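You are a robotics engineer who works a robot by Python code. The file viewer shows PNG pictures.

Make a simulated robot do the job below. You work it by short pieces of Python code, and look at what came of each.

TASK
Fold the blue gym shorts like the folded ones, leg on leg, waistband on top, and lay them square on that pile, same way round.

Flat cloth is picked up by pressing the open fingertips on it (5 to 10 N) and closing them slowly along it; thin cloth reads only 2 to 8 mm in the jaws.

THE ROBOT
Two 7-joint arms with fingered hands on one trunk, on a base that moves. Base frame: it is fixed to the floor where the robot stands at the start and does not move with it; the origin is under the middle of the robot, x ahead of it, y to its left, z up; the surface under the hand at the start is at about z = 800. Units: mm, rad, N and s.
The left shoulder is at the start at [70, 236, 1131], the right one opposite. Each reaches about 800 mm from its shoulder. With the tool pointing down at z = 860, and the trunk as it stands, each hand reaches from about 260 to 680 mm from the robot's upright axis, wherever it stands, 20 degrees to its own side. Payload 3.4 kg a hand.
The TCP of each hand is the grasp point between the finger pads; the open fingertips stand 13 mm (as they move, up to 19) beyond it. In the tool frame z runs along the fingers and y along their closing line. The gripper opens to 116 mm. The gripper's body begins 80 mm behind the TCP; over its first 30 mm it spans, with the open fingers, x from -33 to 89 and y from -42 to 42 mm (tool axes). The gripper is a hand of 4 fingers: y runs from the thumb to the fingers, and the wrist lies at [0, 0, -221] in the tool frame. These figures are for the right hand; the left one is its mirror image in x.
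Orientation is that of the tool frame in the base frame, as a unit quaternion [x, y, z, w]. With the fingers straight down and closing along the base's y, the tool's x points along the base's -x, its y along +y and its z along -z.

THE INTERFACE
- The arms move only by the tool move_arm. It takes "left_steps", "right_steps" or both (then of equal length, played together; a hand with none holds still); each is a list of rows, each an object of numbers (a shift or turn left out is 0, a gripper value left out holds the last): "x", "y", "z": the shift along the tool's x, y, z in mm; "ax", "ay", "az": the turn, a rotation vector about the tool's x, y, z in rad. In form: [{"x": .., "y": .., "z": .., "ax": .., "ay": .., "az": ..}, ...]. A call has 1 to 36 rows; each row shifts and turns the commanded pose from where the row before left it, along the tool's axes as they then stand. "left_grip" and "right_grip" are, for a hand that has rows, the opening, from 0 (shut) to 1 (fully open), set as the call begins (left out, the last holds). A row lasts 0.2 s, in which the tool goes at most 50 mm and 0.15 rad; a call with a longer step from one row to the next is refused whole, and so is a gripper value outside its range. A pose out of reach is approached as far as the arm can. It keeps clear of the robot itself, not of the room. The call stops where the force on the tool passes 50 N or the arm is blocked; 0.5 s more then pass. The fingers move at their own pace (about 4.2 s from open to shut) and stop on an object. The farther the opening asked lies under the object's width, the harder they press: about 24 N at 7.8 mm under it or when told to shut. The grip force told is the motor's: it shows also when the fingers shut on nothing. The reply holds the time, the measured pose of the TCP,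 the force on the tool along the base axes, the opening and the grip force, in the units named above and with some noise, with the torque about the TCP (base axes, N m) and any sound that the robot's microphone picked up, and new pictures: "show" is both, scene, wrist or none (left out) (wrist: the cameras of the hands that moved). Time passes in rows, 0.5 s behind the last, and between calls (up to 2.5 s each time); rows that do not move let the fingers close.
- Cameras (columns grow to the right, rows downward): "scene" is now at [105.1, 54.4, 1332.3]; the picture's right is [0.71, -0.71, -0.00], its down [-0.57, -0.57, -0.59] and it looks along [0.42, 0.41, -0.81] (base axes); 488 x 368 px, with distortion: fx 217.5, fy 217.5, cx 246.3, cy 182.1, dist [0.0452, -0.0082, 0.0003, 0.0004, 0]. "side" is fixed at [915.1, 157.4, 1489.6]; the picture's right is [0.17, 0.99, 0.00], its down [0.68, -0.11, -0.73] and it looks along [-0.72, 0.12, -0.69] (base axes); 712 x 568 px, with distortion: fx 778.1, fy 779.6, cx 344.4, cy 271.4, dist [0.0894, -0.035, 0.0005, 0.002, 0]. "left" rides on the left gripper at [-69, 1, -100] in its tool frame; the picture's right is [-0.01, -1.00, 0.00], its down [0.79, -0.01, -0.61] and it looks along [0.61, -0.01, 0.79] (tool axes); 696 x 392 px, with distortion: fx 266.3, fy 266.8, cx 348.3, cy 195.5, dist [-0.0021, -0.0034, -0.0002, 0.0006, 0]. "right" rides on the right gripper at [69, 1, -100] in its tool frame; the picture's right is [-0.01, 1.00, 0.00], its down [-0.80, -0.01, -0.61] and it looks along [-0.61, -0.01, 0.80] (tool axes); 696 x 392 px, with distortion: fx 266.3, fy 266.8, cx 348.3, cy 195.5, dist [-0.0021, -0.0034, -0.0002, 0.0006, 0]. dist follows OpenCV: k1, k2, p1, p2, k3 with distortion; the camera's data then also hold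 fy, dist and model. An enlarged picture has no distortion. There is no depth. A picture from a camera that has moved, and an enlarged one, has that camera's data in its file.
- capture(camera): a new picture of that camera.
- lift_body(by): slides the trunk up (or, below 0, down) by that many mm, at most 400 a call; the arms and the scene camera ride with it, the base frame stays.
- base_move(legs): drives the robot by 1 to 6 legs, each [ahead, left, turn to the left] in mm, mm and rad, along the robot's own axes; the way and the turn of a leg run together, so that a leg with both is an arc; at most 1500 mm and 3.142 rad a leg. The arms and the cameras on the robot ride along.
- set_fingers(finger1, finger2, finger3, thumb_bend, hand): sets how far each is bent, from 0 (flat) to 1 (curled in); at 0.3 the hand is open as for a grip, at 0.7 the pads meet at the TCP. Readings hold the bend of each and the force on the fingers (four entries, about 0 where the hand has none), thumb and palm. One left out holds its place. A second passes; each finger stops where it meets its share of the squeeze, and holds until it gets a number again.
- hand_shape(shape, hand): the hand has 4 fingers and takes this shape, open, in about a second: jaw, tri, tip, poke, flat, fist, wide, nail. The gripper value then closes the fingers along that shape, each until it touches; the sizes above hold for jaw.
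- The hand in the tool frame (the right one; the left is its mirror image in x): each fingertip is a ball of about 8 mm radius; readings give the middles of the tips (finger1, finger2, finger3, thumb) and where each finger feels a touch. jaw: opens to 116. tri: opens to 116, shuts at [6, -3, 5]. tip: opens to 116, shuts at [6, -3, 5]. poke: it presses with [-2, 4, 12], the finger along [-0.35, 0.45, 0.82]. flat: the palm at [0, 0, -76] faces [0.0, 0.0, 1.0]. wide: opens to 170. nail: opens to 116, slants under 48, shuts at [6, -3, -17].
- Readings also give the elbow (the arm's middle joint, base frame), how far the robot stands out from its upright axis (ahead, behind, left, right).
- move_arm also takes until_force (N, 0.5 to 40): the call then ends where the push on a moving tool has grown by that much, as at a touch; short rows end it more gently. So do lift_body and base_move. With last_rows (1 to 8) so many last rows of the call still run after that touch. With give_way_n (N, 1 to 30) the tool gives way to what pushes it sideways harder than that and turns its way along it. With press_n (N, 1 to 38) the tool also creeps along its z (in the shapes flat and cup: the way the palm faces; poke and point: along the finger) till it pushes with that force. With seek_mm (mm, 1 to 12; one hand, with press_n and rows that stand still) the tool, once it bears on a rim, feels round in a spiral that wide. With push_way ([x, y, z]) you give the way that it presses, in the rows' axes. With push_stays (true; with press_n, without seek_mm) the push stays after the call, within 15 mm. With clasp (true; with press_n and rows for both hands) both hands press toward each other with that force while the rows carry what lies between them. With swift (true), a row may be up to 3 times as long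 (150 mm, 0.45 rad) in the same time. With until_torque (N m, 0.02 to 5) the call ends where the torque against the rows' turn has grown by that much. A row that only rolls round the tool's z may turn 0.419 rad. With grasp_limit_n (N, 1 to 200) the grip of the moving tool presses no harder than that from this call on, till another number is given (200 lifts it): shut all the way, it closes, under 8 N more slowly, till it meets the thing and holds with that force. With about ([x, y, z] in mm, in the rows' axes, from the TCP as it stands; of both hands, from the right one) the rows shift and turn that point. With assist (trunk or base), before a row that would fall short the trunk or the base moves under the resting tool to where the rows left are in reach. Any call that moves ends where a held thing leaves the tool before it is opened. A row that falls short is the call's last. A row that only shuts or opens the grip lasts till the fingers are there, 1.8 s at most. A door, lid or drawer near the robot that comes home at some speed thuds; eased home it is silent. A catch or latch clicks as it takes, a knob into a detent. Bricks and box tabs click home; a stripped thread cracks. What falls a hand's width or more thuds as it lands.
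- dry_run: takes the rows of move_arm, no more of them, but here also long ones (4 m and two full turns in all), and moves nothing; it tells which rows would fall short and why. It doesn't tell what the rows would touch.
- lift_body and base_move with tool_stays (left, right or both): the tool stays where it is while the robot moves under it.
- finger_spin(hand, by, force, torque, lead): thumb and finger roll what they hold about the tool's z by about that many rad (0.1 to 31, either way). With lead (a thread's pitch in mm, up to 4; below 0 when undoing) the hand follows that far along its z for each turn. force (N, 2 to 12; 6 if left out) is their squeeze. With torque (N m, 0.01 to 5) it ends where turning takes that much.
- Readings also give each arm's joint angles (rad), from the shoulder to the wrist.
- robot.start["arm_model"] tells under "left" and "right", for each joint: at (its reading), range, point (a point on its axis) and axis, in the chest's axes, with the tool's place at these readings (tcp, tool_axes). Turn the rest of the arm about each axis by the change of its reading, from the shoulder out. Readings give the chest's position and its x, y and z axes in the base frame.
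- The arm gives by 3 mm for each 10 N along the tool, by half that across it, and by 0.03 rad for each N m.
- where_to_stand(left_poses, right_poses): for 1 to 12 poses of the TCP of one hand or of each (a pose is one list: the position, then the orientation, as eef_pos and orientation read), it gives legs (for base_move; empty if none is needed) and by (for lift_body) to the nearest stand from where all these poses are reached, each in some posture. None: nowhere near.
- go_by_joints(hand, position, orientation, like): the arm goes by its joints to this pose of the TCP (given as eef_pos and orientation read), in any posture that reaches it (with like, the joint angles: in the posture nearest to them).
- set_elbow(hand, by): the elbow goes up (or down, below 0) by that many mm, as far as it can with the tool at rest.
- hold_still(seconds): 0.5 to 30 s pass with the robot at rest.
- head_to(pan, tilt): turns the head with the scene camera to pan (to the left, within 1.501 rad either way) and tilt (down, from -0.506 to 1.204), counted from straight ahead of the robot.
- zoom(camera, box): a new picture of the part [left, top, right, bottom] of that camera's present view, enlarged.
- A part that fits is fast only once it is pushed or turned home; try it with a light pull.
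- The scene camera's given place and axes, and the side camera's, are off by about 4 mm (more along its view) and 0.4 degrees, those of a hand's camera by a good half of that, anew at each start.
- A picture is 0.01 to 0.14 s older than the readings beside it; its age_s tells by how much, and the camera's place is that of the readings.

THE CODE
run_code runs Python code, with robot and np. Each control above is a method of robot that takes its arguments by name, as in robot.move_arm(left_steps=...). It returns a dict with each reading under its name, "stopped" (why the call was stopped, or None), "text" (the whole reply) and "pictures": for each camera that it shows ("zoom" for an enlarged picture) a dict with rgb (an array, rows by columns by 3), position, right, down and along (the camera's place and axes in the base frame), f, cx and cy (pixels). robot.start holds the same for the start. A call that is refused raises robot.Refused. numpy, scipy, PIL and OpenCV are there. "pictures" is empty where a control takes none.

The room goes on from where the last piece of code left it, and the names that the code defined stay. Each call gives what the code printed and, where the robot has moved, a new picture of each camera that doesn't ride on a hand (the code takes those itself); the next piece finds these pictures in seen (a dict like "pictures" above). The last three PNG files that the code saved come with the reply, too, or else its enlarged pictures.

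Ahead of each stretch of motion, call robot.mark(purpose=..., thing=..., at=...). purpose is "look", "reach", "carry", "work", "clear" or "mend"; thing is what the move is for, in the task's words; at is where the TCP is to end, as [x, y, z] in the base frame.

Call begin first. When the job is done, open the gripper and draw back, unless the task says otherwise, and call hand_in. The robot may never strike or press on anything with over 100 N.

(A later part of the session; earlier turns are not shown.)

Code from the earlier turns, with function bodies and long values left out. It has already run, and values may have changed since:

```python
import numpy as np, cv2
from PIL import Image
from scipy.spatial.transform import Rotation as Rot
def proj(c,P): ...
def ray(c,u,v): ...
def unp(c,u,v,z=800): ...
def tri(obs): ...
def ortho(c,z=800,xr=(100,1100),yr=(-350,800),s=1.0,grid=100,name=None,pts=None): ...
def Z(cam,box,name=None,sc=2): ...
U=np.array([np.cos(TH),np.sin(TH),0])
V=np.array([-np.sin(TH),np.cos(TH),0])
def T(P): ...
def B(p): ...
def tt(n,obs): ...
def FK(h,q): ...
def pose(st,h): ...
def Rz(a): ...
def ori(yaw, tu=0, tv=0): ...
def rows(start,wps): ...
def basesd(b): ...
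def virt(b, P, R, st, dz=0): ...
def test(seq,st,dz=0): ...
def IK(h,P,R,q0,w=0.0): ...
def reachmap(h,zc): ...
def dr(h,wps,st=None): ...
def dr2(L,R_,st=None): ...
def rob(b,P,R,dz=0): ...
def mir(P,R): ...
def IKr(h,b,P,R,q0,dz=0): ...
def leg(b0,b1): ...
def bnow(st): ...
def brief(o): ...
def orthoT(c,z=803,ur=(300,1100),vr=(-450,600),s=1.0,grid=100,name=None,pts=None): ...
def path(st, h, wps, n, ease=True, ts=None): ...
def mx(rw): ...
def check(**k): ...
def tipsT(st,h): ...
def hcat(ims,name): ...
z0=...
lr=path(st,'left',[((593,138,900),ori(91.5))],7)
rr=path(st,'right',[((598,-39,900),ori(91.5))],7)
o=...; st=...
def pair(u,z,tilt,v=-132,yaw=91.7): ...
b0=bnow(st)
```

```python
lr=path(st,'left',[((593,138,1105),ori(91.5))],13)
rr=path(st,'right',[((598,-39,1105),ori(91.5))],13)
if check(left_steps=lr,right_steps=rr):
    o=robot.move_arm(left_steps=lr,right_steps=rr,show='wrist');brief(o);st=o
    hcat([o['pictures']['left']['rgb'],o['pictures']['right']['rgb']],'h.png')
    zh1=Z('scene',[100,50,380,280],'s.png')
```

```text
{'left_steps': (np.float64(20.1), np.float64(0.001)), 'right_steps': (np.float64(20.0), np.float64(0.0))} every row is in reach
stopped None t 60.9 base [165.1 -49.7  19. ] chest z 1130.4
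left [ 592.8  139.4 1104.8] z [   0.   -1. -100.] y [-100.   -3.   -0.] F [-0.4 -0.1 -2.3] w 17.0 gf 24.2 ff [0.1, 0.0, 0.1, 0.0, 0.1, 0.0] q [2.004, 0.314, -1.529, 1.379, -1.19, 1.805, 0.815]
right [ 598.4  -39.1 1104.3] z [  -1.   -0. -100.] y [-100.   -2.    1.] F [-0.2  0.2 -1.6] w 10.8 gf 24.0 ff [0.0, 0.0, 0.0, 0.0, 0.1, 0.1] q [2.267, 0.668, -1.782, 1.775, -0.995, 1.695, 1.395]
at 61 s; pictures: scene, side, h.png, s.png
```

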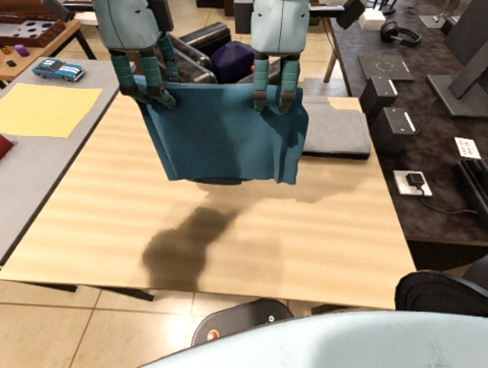

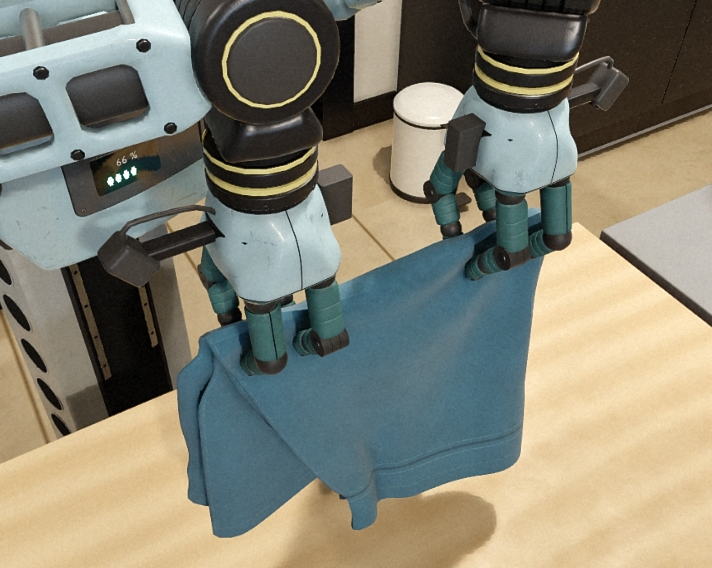

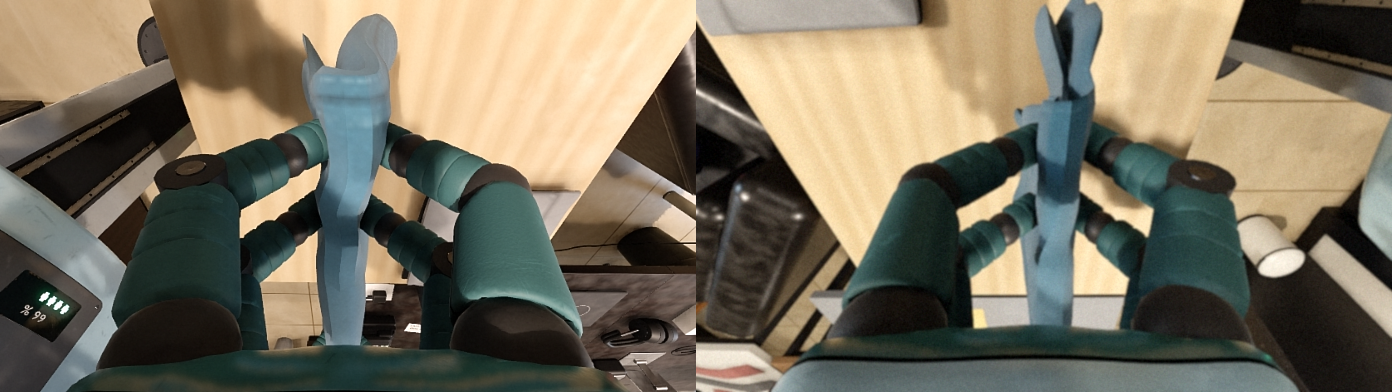

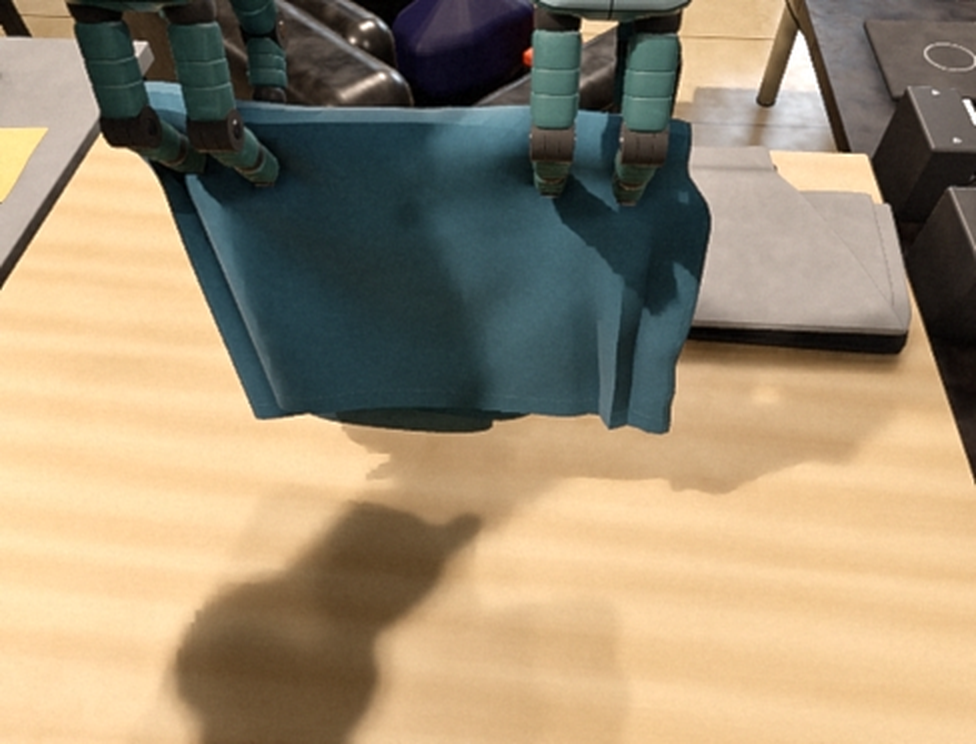

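```python
def unpu(c,u,v,uu):
    o,d=ray(c,u,v);t=(uu-o@U)/(d@U);return T(o+t*d)
sd=seen['side']
for n,(a,b) in dict(waistmid=(440,492),waistL=(512,470),waistR=(362,529),hemR1=(220,537),hemR2=(192,500),crest=(380,268)).items():
    print(n,[unpu(sd,a,b,uu) for uu in (590,605,620)])
print('hem near',unpu(zh1,400/2,410/2,585),'waist seen',unpu(zh1,450/2,432/2,600))
Z('side',[160,190,570,560],'z1.png')
```

```text
waistmid [array([590. , 129.9, 781.5]), array([605. , 116.2, 814.3]), array([620. , 102.5, 847.1])]
waistL [array([590. , 228. , 746.5]), array([605. , 209.8, 780.9]), array([620. , 191.6, 815.3])]
waistR [array([590. ,  37.8, 790.8]), array([605. ,  28.4, 823.1]), array([620. ,  19. , 855.5])]
hemR1 [array([590. , -96.8, 900.4]), array([605. , -99.9, 927.7]), array([ 620. , -103.1,  955. ])]
hemR2 [array([ 590. , -111.3,  968.1]), array([ 605. , -113.8,  992.3]), array([ 620. , -116.3, 1016.4])]
crest [array([ 590. ,   46.3, 1129.9]), array([ 605. ,   36.5, 1146.6]), array([ 620. ,   26.7, 1163.3])]
hem near [585.   78.6 889.1] waist seen [600.   46.  840.2]
at 64 s; pictures: z1.png
```

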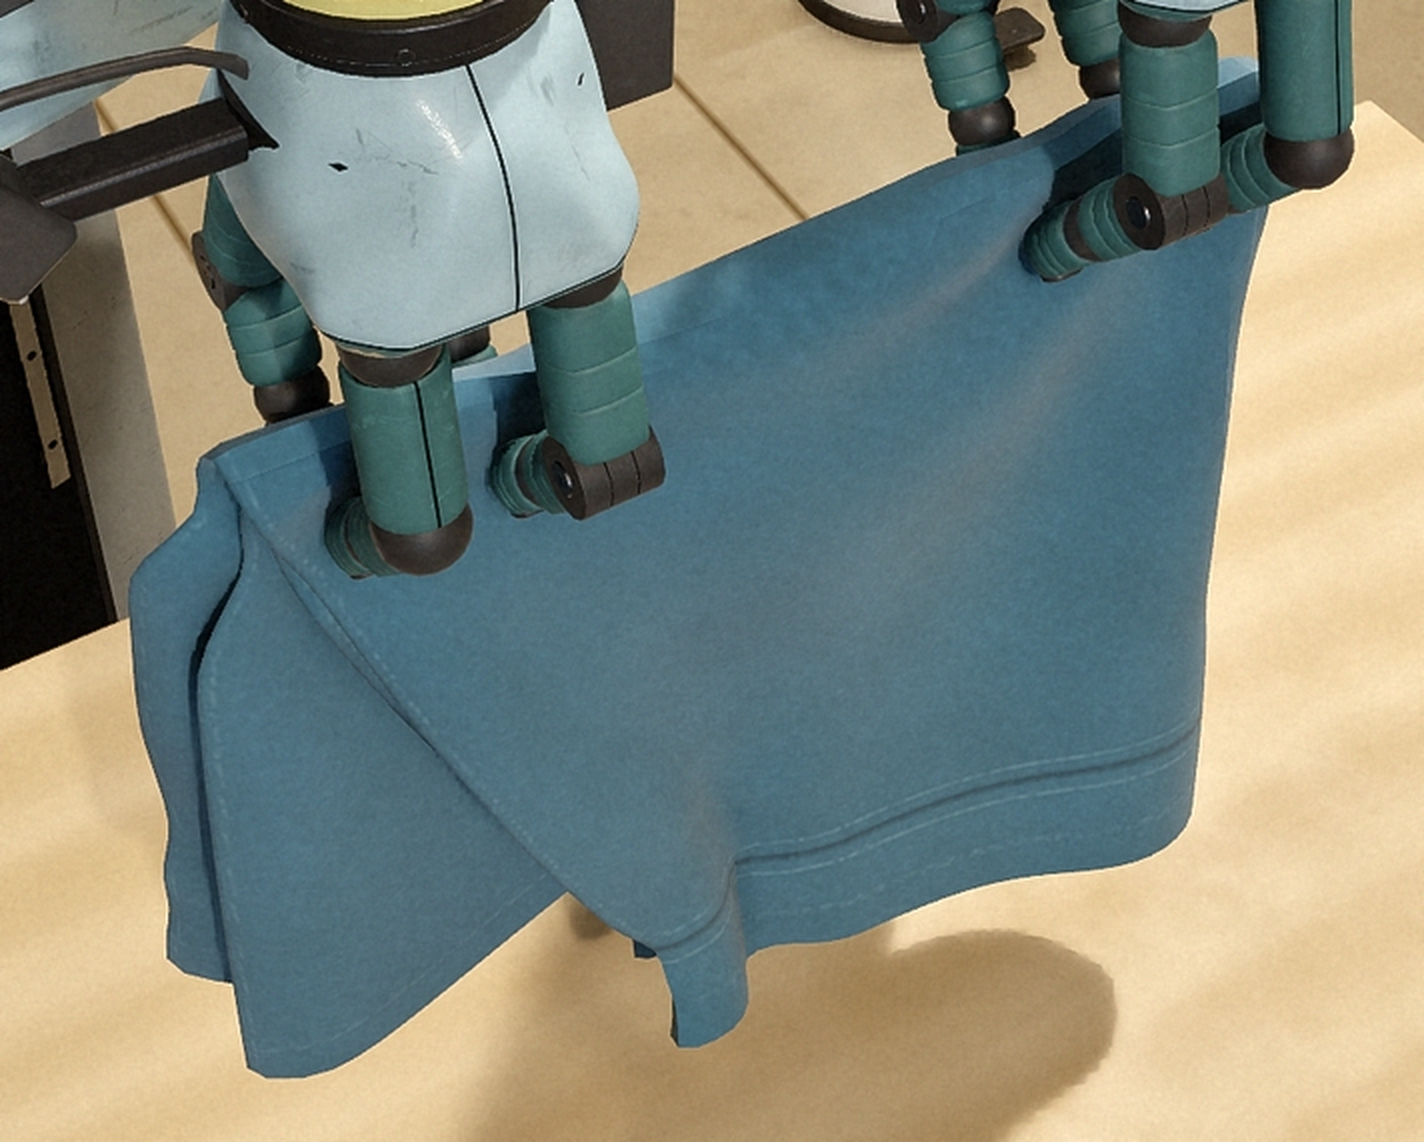

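```python
C=(295,-43,-3)
robot.mark(purpose='carry',thing='blue gym shorts, onto the pile',at=[float(x) for x in B([777,-309,872])])
o=robot.base_move(legs=[leg(bnow(st),C)]);brief(o);st=o
s6=o['pictures']['scene']
Image.fromarray(s6['rgb']).resize((1464,1104),Image.LANCZOS).save('s.png')
l6=robot.capture(camera='left')['pictures']['left'];r6=robot.capture(camera='right')['pictures']['right']
hcat([orthoT(c,z=835,ur=(680,1060),vr=(-420,-20),s=1.25,grid=50) for c in (s6,l6,r6)],'o1.png')
```

```text
stopped None t 65.8 base [297.3 -43.5  -3. ] chest z 1130.4
left [ 765.7  -30.3 1104.1] z [  -0.   -1. -100.] y [-94.  35.  -0.] F [-0.2 -0.2 -2.2] w 16.7 gf 23.5 ff [0.0, 0.0, 0.1, 0.1, 0.0, 0.0] q [2.004, 0.314, -1.529, 1.381, -1.19, 1.805, 0.819]
right [ 704.8 -197.8 1103.6] z [  -1.    1. -100.] y [-93.  36.   1.] F [-0.   0.2 -1.4] w 10.6 gf 23.5 ff [0.0, 0.0, 0.0, 0.0, 0.0, 0.0] q [2.267, 0.674, -1.78, 1.777, -0.995, 1.691, 1.391]
at 67 s; pictures: scene, side, s.png, o1.png
```

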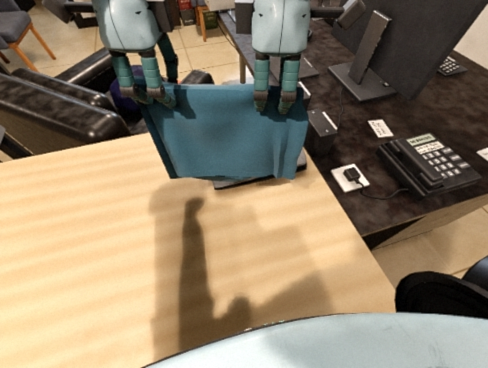

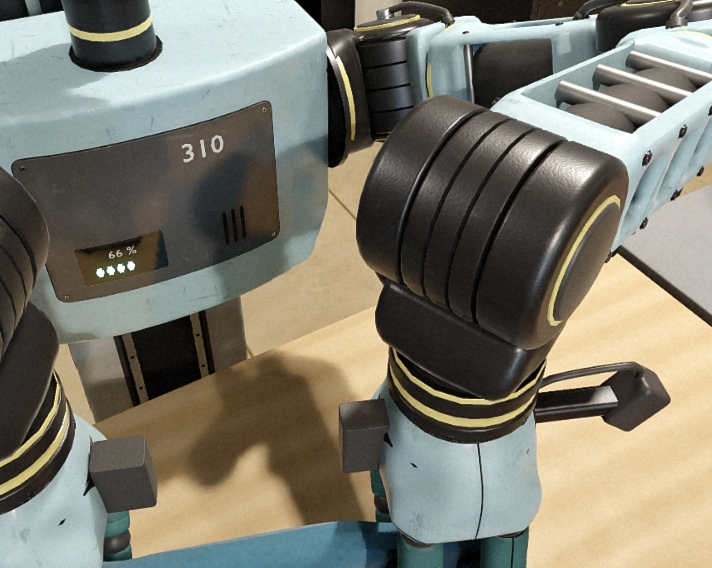

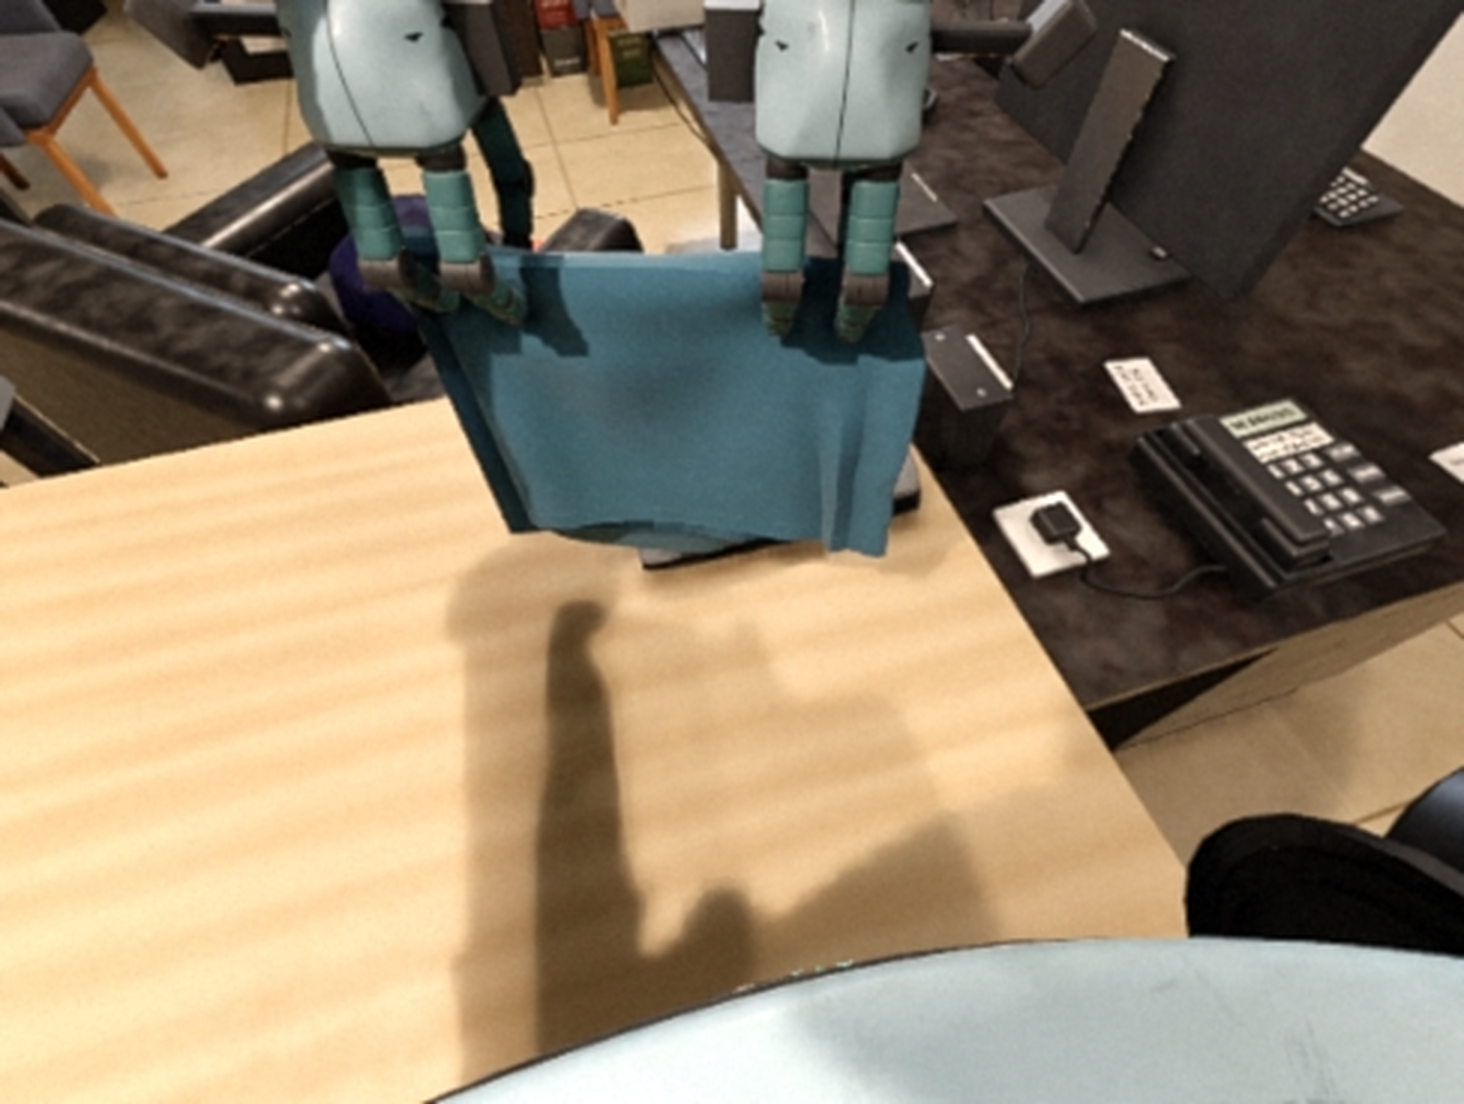

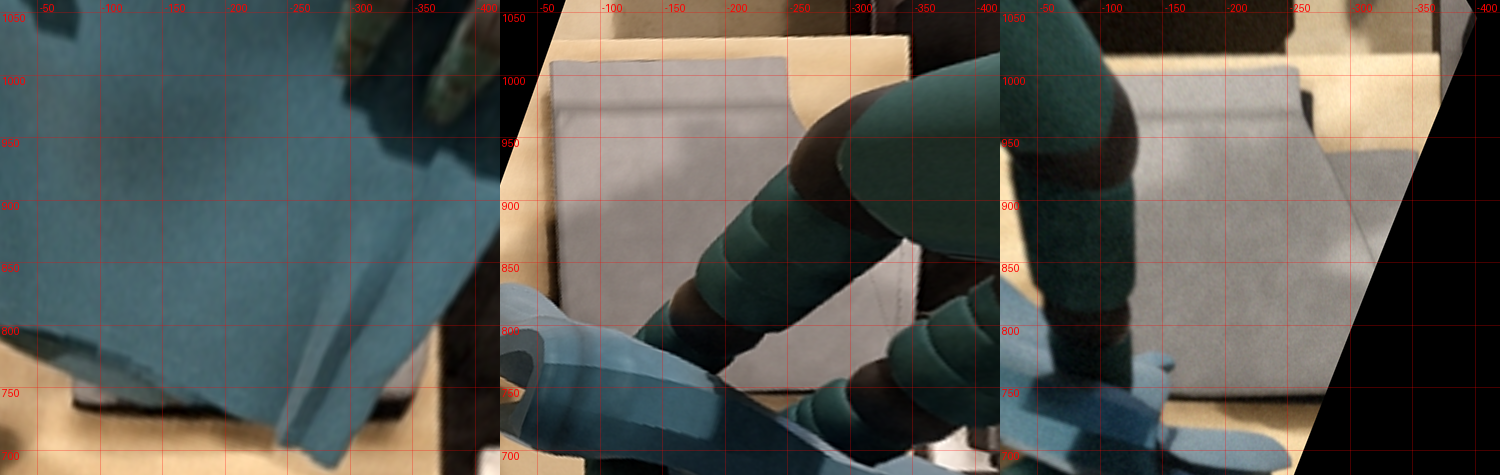

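```python
def both(st,wps,n,ts=None,ease=True):
    L=[pair(*w)[0] for w in wps];R_=[pair(*w)[1] for w in wps]
    if ts is None:
        P=np.array([T(pose(st,'left')[0])]+[x[0] for x in L]);d=np.linalg.norm(np.diff(P,axis=0),axis=1);ts=np.r_[0,np.cumsum(d)]/d.sum()
    return path(st,'left',L,n,ease,ts),path(st,'right',R_,n,ease,ts)
lr,rr=both(st,[(900,1108,25,-98,83),(994,1092,45,-130,91.8)],16,ts=[0,0.55,1])
if check(left_steps=lr,right_steps=rr):
    o=robot.move_arm(left_steps=lr,right_steps=rr,show='wrist');brief(o);st=o
    hcat([o['pictures']['left']['rgb'],o['pictures']['right']['rgb']],'h.png')
    zh2=Z('scene',[110,30,350,210],'s.png')
```

```text
{'left_steps': (np.float64(20.0), np.float64(0.07)), 'right_steps': (np.float64(25.2), np.float64(0.071))} every row is in reach
stopped None t 73.9 base [297.5 -43.5  -3. ] chest z 1130.2
left [ 992.5 -129.6 1092.8] z [ 71.   2. -71.] y [-71.  -2. -71.] F [-1.9  0.9 -1.6] w 14.9 gf 23.7 ff [0.0, 0.0, 0.0, 0.0, 0.1, 0.0] q [1.906, -0.243, -1.801, 0.597, -1.778, 1.196, 0.998]
right [ 998.2 -305.9 1092.9] z [ 70.   2. -71.] y [-71.  -3. -70.] F [-0.5  0.8 -2.3] w 8.5 gf 24.4 ff [0.0, 0.0, 0.0, 0.0, 0.0, 0.0] q [1.988, 0.642, -1.85, 1.257, -1.674, 0.977, 0.609]
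at 74 s; pictures: scene, side, h.png, s.png
```

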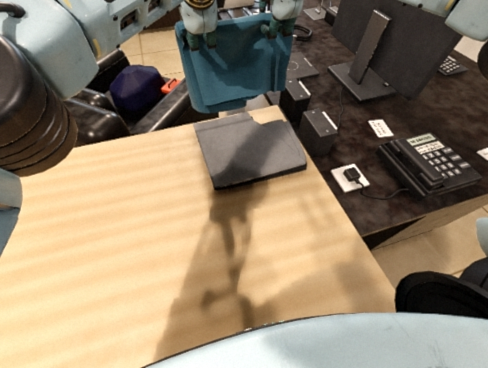

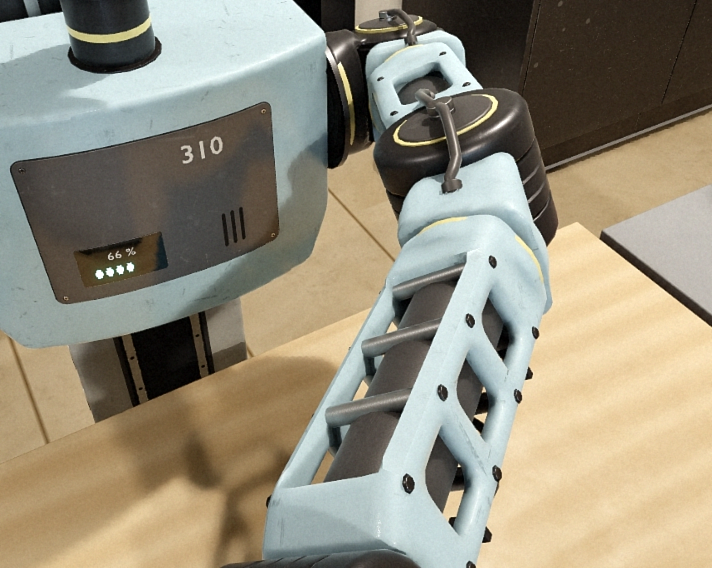

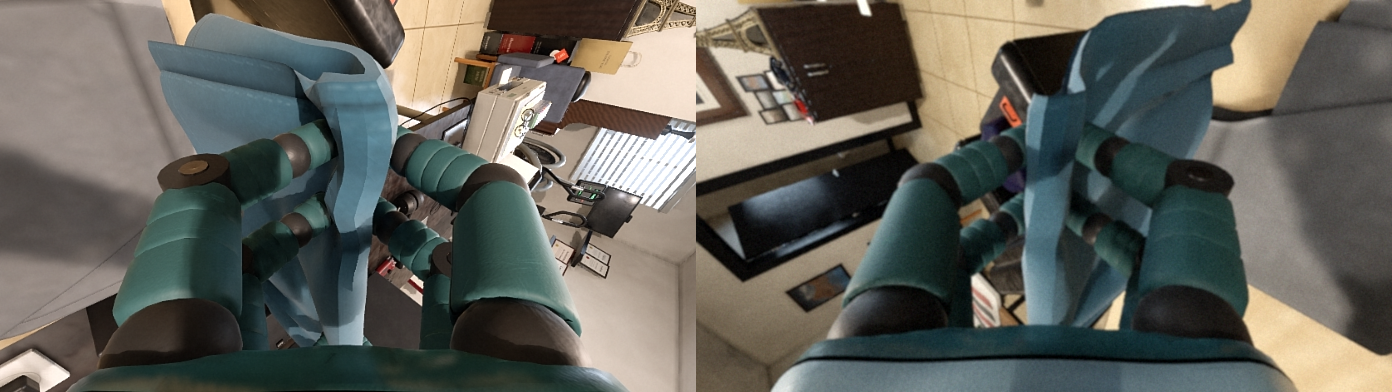

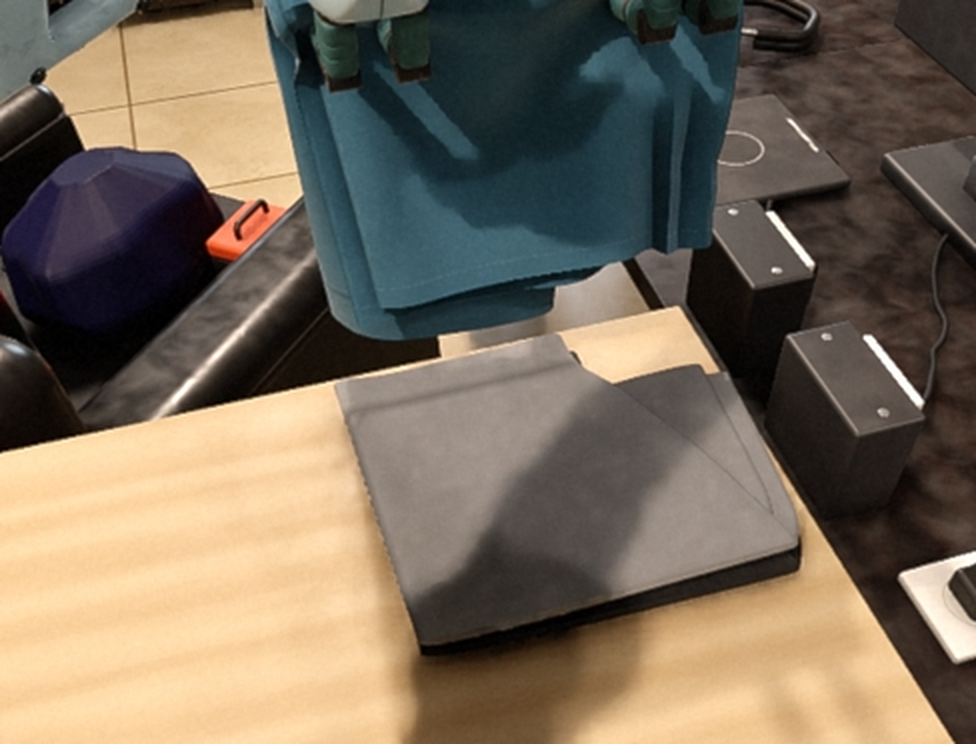

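```python
l7=o['pictures']['left'];r7=o['pictures']['right']
tt('near leg inner corner',[(zh2,383,308,2),(l7,162,70,1)])
tt('waist left',[(zh2,335,318,2),(l7,203,16,1)])
tt('near leg outer corner',[(zh2,708,246,2),(r7,553,1,1)])
print('waist mid',[unpu(zh2,450/2,336/2,uu) for uu in (1000,1015,1030)])
print('waist right',[unpu(zh2,552/2,314/2,uu) for uu in (1000,1015,1030)])
print('fold edge',[unpu(zh2,300/2,180/2,uu) for uu in (1000,1015,1030)])
for n,(a,b) in dict(nl=(421,644),fl=(336,381),wr=(558,335),nr=(797,537),hem=(729,374)).items(): print(n,T(unp(zh2,a/2,b/2,835)))
```

```text
near leg inner corner [ 974.1 -111.4  916.5] [3.6 3.6]
waist left [1028.   -79.   876.6] [2.2 2.2]
near leg outer corner [ 986.9 -371.9  908.1] [1.4 1.4]
waist mid [array([1000. , -165. ,  861.1]), array([1015. , -167.5,  849. ]), array([1030. , -169.9,  836.9])]
waist right [array([1000. , -249.8,  862.6]), array([1015. , -254.5,  850.5]), array([1030. , -259.1,  838.5])]
fold edge [array([1000. ,  -79.7, 1004.3]), array([1015. ,  -80. ,  995.9]), array([1030. ,  -80.2,  987.5])]
nl [741.  -80.2 835. ]
fl [1006.   -69.7  835. ]
wr [1006.7 -257.2  835. ]
nr [ 749.5 -352.9  835. ]
hem [ 919.7 -374.9  835. ]
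at 74 s; pictures: none, as the robot has not moved
```

```python
lr,rr=both(st,[(1007,1068,45,-124,91.8),(1003,1046,45,-123,91.8),(975,1017,45,-124,91.8),(905,947,45,-126,91.8)],15)
if check(left_steps=lr,right_steps=rr):
    o=robot.move_arm(left_steps=lr,right_steps=rr,show='wrist');brief(o);st=o
    hcat([o['pictures']['left']['rgb'],o['pictures']['right']['rgb']],'h.png')
    zh3=Z('scene',[140,50,340,200],'s.png')
```

```text
{'left_steps': (np.float64(16.8), np.float64(0.001)), 'right_steps': (np.float64(16.8), np.float64(0.003))} every row is in reach
stopped None t 79.6 base [297.5 -43.5  -3. ] chest z 1130.1
left [ 904.2 -126.8  947.5] z [ 70.   2. -71.] y [-71.  -3. -70.] F [-1.2  1.  -0.8] w 14.9 gf 23.7 ff [0.0, 0.1, 0.0, 0.0, 0.1, 0.0] q [1.855, -0.019, -1.993, 1.353, -2.023, 1.168, 1.651]
right [ 911.  -303.2  947. ] z [ 71.   2. -70.] y [-70.  -2. -71.] F [-0.2  0.8 -1.4] w 8.5 gf 24.1 ff [0.0, 0.0, 0.0, 0.0, 0.0, 0.1] q [1.895, 0.922, -2.047, 1.824, -2.159, 0.824, 1.127]
at 80 s; pictures: scene, side, h.png, s.png
```

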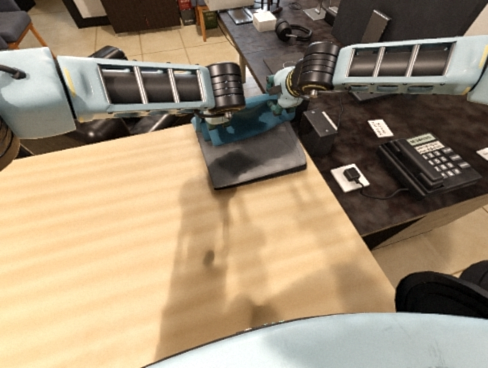

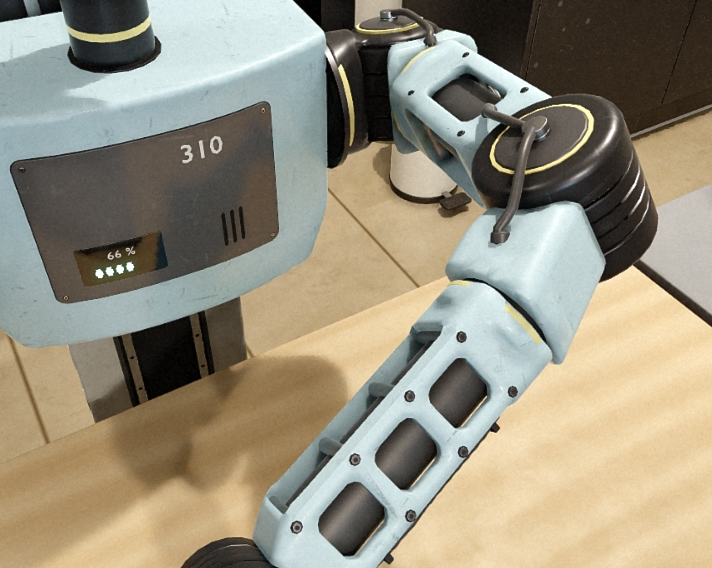

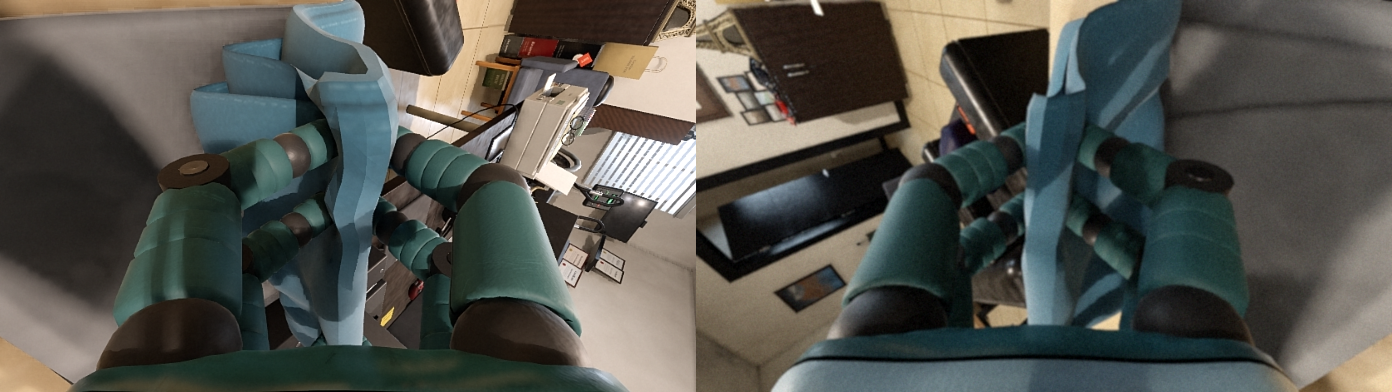

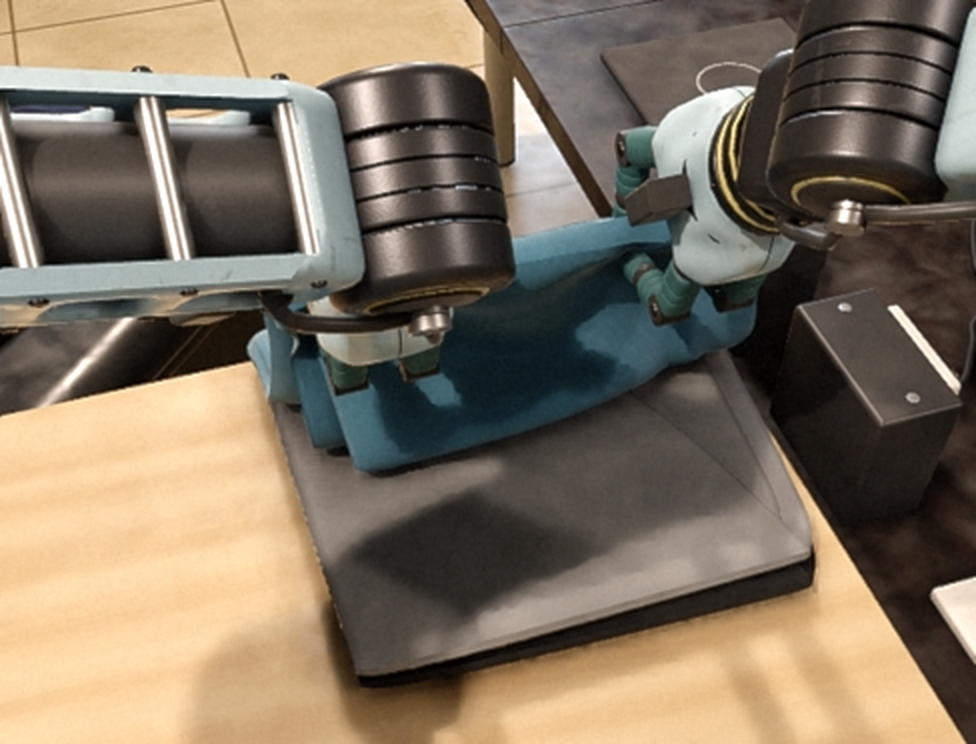

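```python
lr,rr=both(st,[(845,890,45,-128,91.8),(812,871,45,-130,91.7),(781,866,45,-131,91.6)],13)
if check(left_steps=lr,right_steps=rr):
    o=robot.move_arm(left_steps=lr,right_steps=rr,show='wrist');brief(o);st=o
    print(o['left_elbow'],o['right_elbow'])
    hcat([o['pictures']['left']['rgb'],o['pictures']['right']['rgb']],'h.png')
    zh4=Z('scene',[160,80,340,215],'s.png')
```

```text
{'left_steps': (np.float64(14.6), np.float64(0.001)), 'right_steps': (np.float64(14.7), np.float64(0.001))} every row is in reach
stopped None t 83.5 base [297.5 -43.5  -3. ] chest z 1130.5
left [ 782.  -130.5  865.2] z [ 70.   2. -71.] y [-71.  -3. -70.] F [-0.4  1.6 -0.6] w 14.8 gf 23.6 ff [0.0, 0.0, 0.0, 0.0, 0.0, 0.1] q [1.791, -0.072, -2.079, 1.73, -2.203, 1.33, 2.107]
right [ 785.5 -308.1  865.9] z [ 70.   2. -71.] y [-71.  -2. -70.] F [ 0.9  1.  -1.7] w 8.5 gf 23.4 ff [0.0, 0.1, 0.1, 0.0, 0.0, 0.1] q [1.724, 1.227, -2.126, 2.276, -2.641, 0.925, 1.41]
[559.0, 341.0, 1176.0] [612.0, -350.0, 1133.0]
at 84 s; pictures: scene, side, h.png, s.png
```

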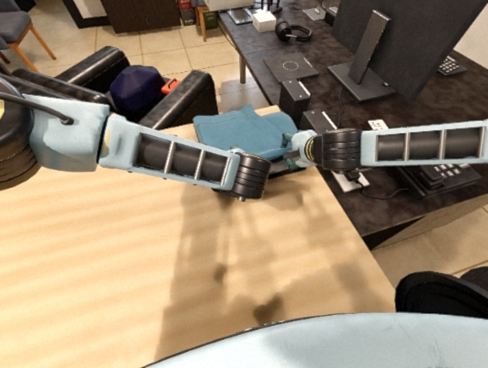

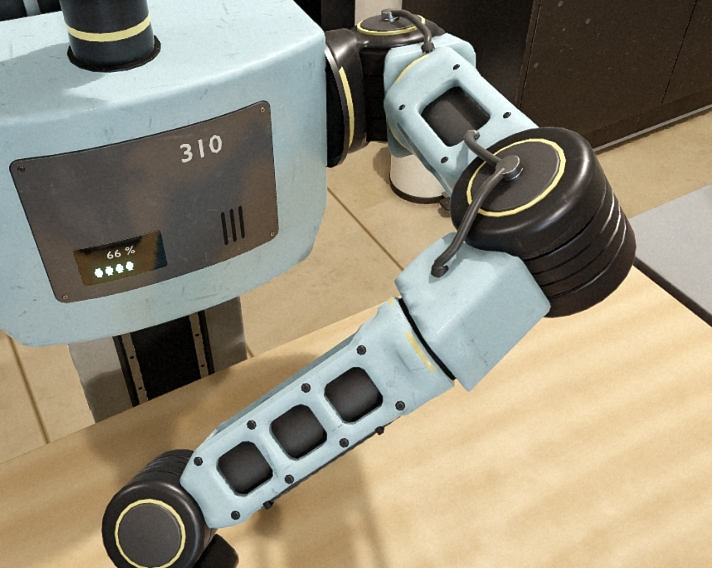

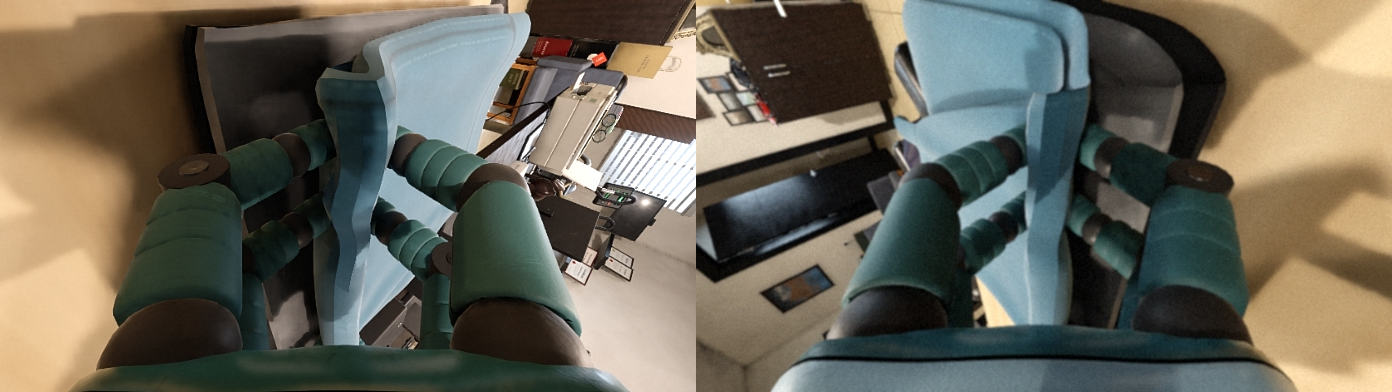

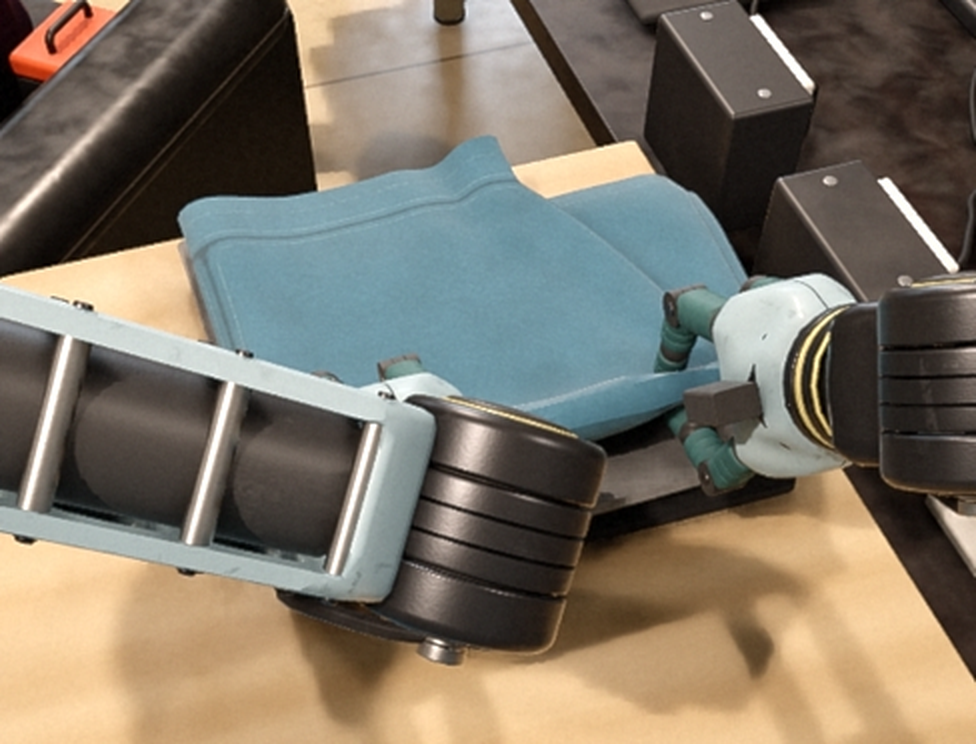

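```python
grey=[(741,-80),(1006,-70),(1007,-257),(935,-358),(920,-375),(749,-353)]
a=orthoT(zh4,z=850,ur=(700,1080),vr=(-420,-20),s=1.8,grid=50,pts=grey)
b=orthoT(zh2,z=835,ur=(700,1080),vr=(-420,-20),s=1.8,grid=50,pts=grey)
hcat([a,b],'o1.png')
l8=o['pictures']['left'];r8=o['pictures']['right']
tt('waist left corner',[(zh4,181,212,2),(l8,527,15,1)])
tt('waist right corner',[(zh4,496,137,2),(r8,199,117,1)])
tt('hem outer corner',[(zh4,690,190,2),(r8,207,3,1)])
```

```text
waist left corner [1012.3  -71.1  849.7] [2.8 2.8]
waist right corner [1010.5 -271.4  857.7] [2. 2.]
hem outer corner [ 935.1 -369.9  850.9] [2.9 2.9]
at 84 s; pictures: o1.png
```

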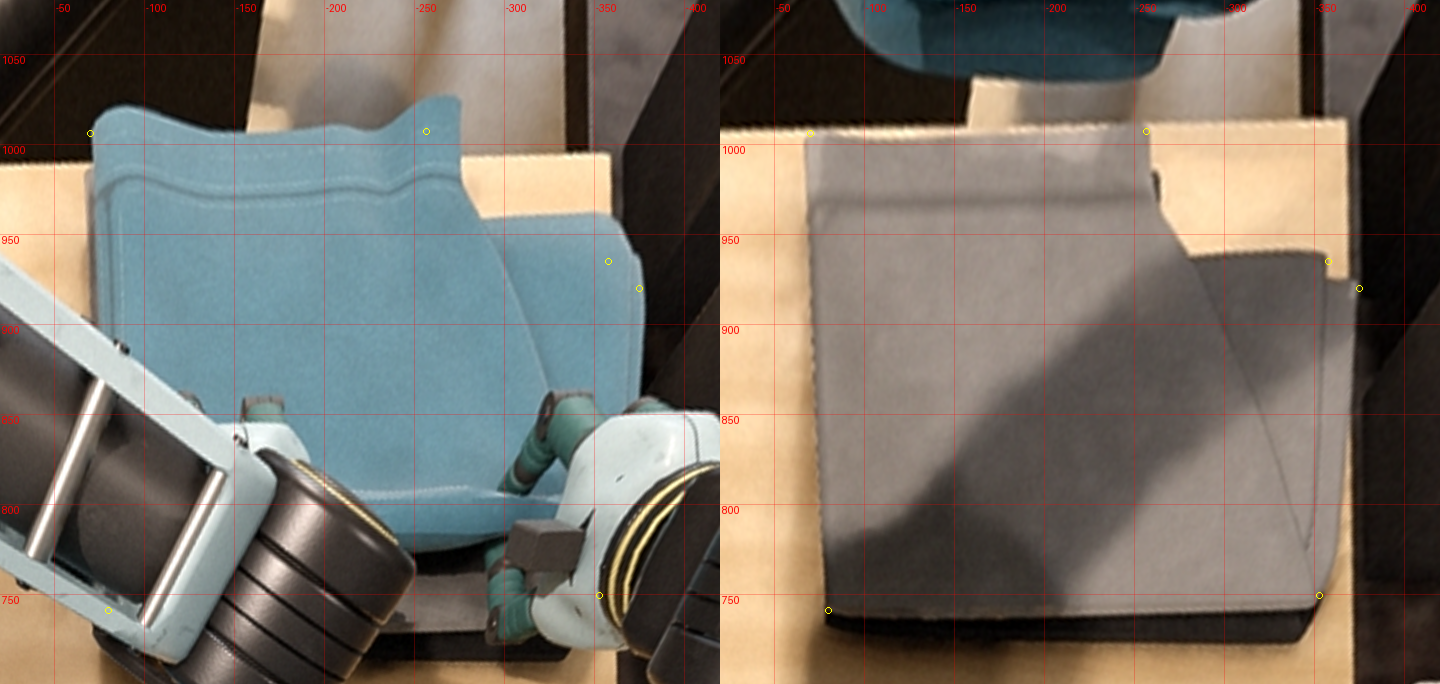

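```python
lr,rr=both(st,[(778,875,45,-131,91.6),(765,877,43,-131,91.6),(728,877,35,-131,91.6),(712,895,30,-131,91.6)],16,ts=[0,0.33,0.52,0.85,1],ease=False)
if check(left_steps=lr,right_steps=rr):
    robot.mark(purpose='clear',thing='blue gym shorts on the pile',at=[float(x) for x in B([717,-308,895])])
    o=robot.move_arm(left_steps=lr,right_steps=rr,left_grip=0.42,right_grip=0.40,show='wrist');brief(o);st=o
    hcat([o['pictures']['left']['rgb'],o['pictures']['right']['rgb']],'h.png')
    zh5=Z('scene',[160,80,340,215],'s.png')
```

```text
{'left_steps': (np.float64(12.1), np.float64(0.036)), 'right_steps': (np.float64(12.1), np.float64(0.036))} every row is in reach
stopped None t 87.9 base [297.5 -43.5  -3. ] chest z 1131.8
left [ 711.6 -130.4  895.3] z [ 51.   1. -86.] y [-86.  -2. -51.] F [-0.5  0.8 -0.4] w 49.1 gf 0.1 ff [0.1, 0.0, 0.0, 0.0, 0.0, 0.0] q [1.824, 0.016, -1.89, 1.866, -1.925, 1.393, 1.995]
right [ 716.6 -308.1  895.2] z [ 50.   2. -86.] y [-86.  -3. -50.] F [-0.1  0.4 -1.1] w 47.5 gf 0.1 ff [0.0, 0.1, 0.1, 0.1, 0.0, 0.0] q [1.894, 1.351, -2.084, 2.433, -2.162, 1.127, 1.143]
at 88 s; pictures: scene, side, h.png, s.png
```

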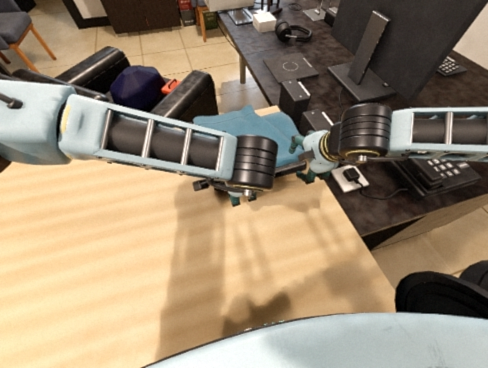

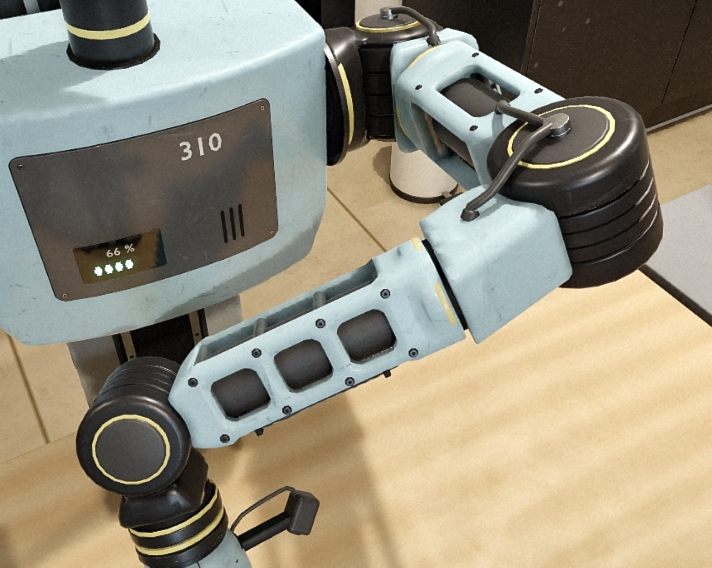

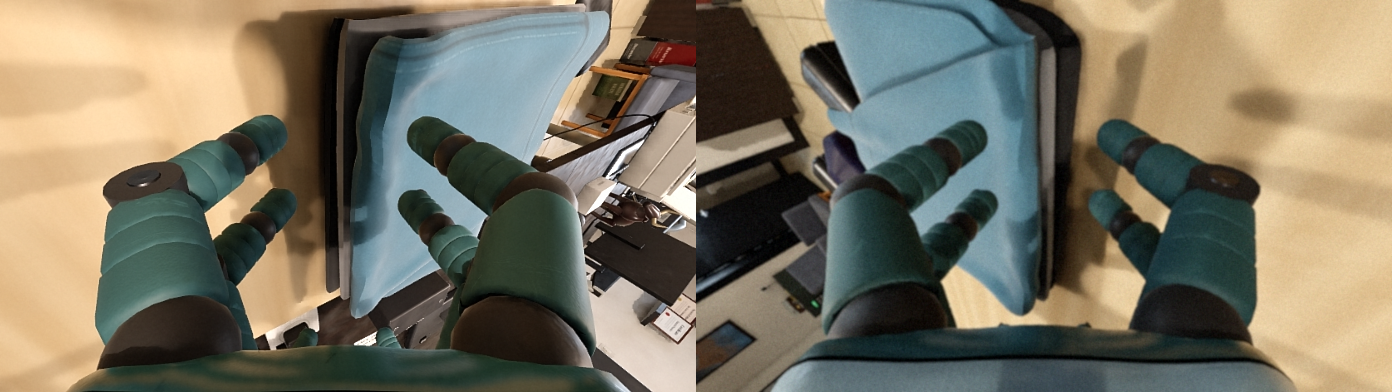

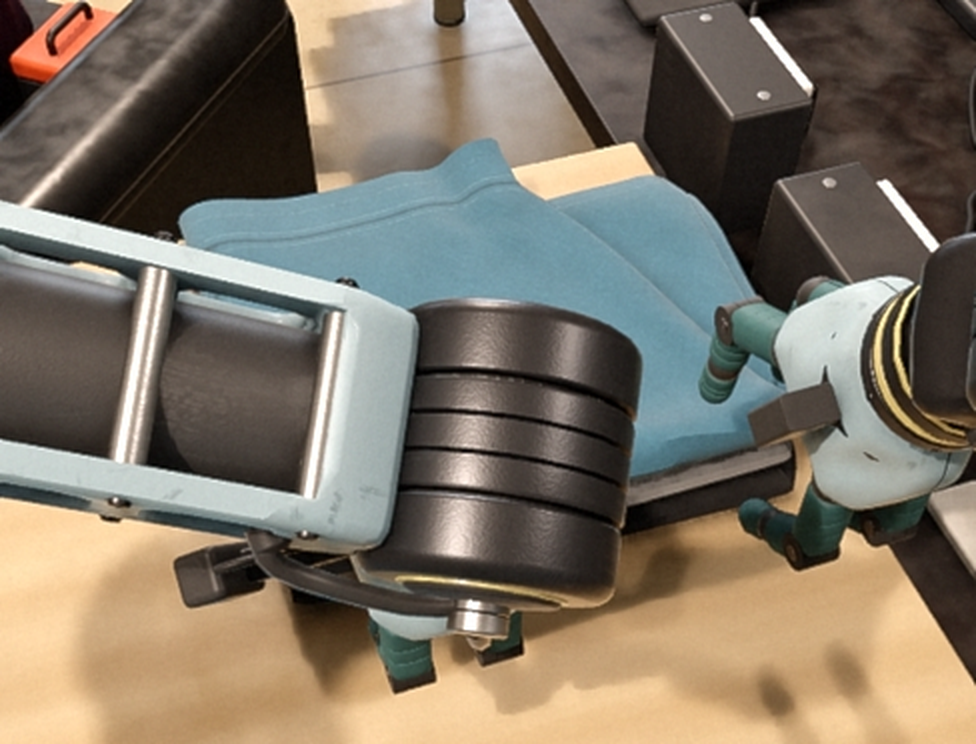

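```python
lr=path(st,'left',[((700,-100,955),ori(91,20)),((690,110,1020),ori(90,5))],12,ts=[0,0.3,1])
rr=path(st,'right',[((705,-312,950),ori(91,20)),((665,-335,1030),ori(90,3))],12,ts=[0,0.35,1])
if check(left_steps=lr,right_steps=rr):
    robot.mark(purpose='clear',thing='blue gym shorts on the pile',at=[float(x) for x in B([665,-335,1030])])
    o=robot.move_arm(left_steps=lr,right_steps=rr,left_grip=1,right_grip=1,show='wrist');brief(o);st=o
    hcat([o['pictures']['left']['rgb'],o['pictures']['right']['rgb']],'h.png')
    zf1=Z('scene',[180,90,325,200],'s.png')
    a=orthoT(zf1,z=850,ur=(700,1080),vr=(-420,-20),s=1.8,grid=50,pts=grey)
    b=orthoT(o['pictures']['left'],z=850,ur=(700,1080),vr=(-420,-20),s=1.8,grid=50,pts=grey)
    hcat([a,b],'o1.png')
```

```text
{'left_steps': (np.float64(33.2), np.float64(0.056)), 'right_steps': (np.float64(15.1), np.float64(0.049))} every row is in reach
stopped None t 91.8 base [297.5 -43.5  -3. ] chest z 1130.1
left [ 690.1  109.6 1019.2] z [   9.    0. -100.] y [-100.    0.   -9.] F [-0.3  0.3 -1. ] w 115.6 gf 0.1 ff [0.0, 0.0, 0.0, 0.0, 0.0, 0.1] q [1.969, 0.972, -1.613, 2.175, -1.311, 1.653, 1.262]
right [ 665.8 -334.7 1029.9] z [   5.    0. -100.] y [-100.    0.   -5.] F [-0.1  0.  -0.1] w 115.6 gf 0.1 ff [0.0, 0.0, 0.1, 0.0, 0.0, 0.0] q [2.192, 1.25, -1.831, 2.143, -1.265, 1.71, 0.841]
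at 92 s; pictures: scene, side, h.png, s.png, o1.png
```

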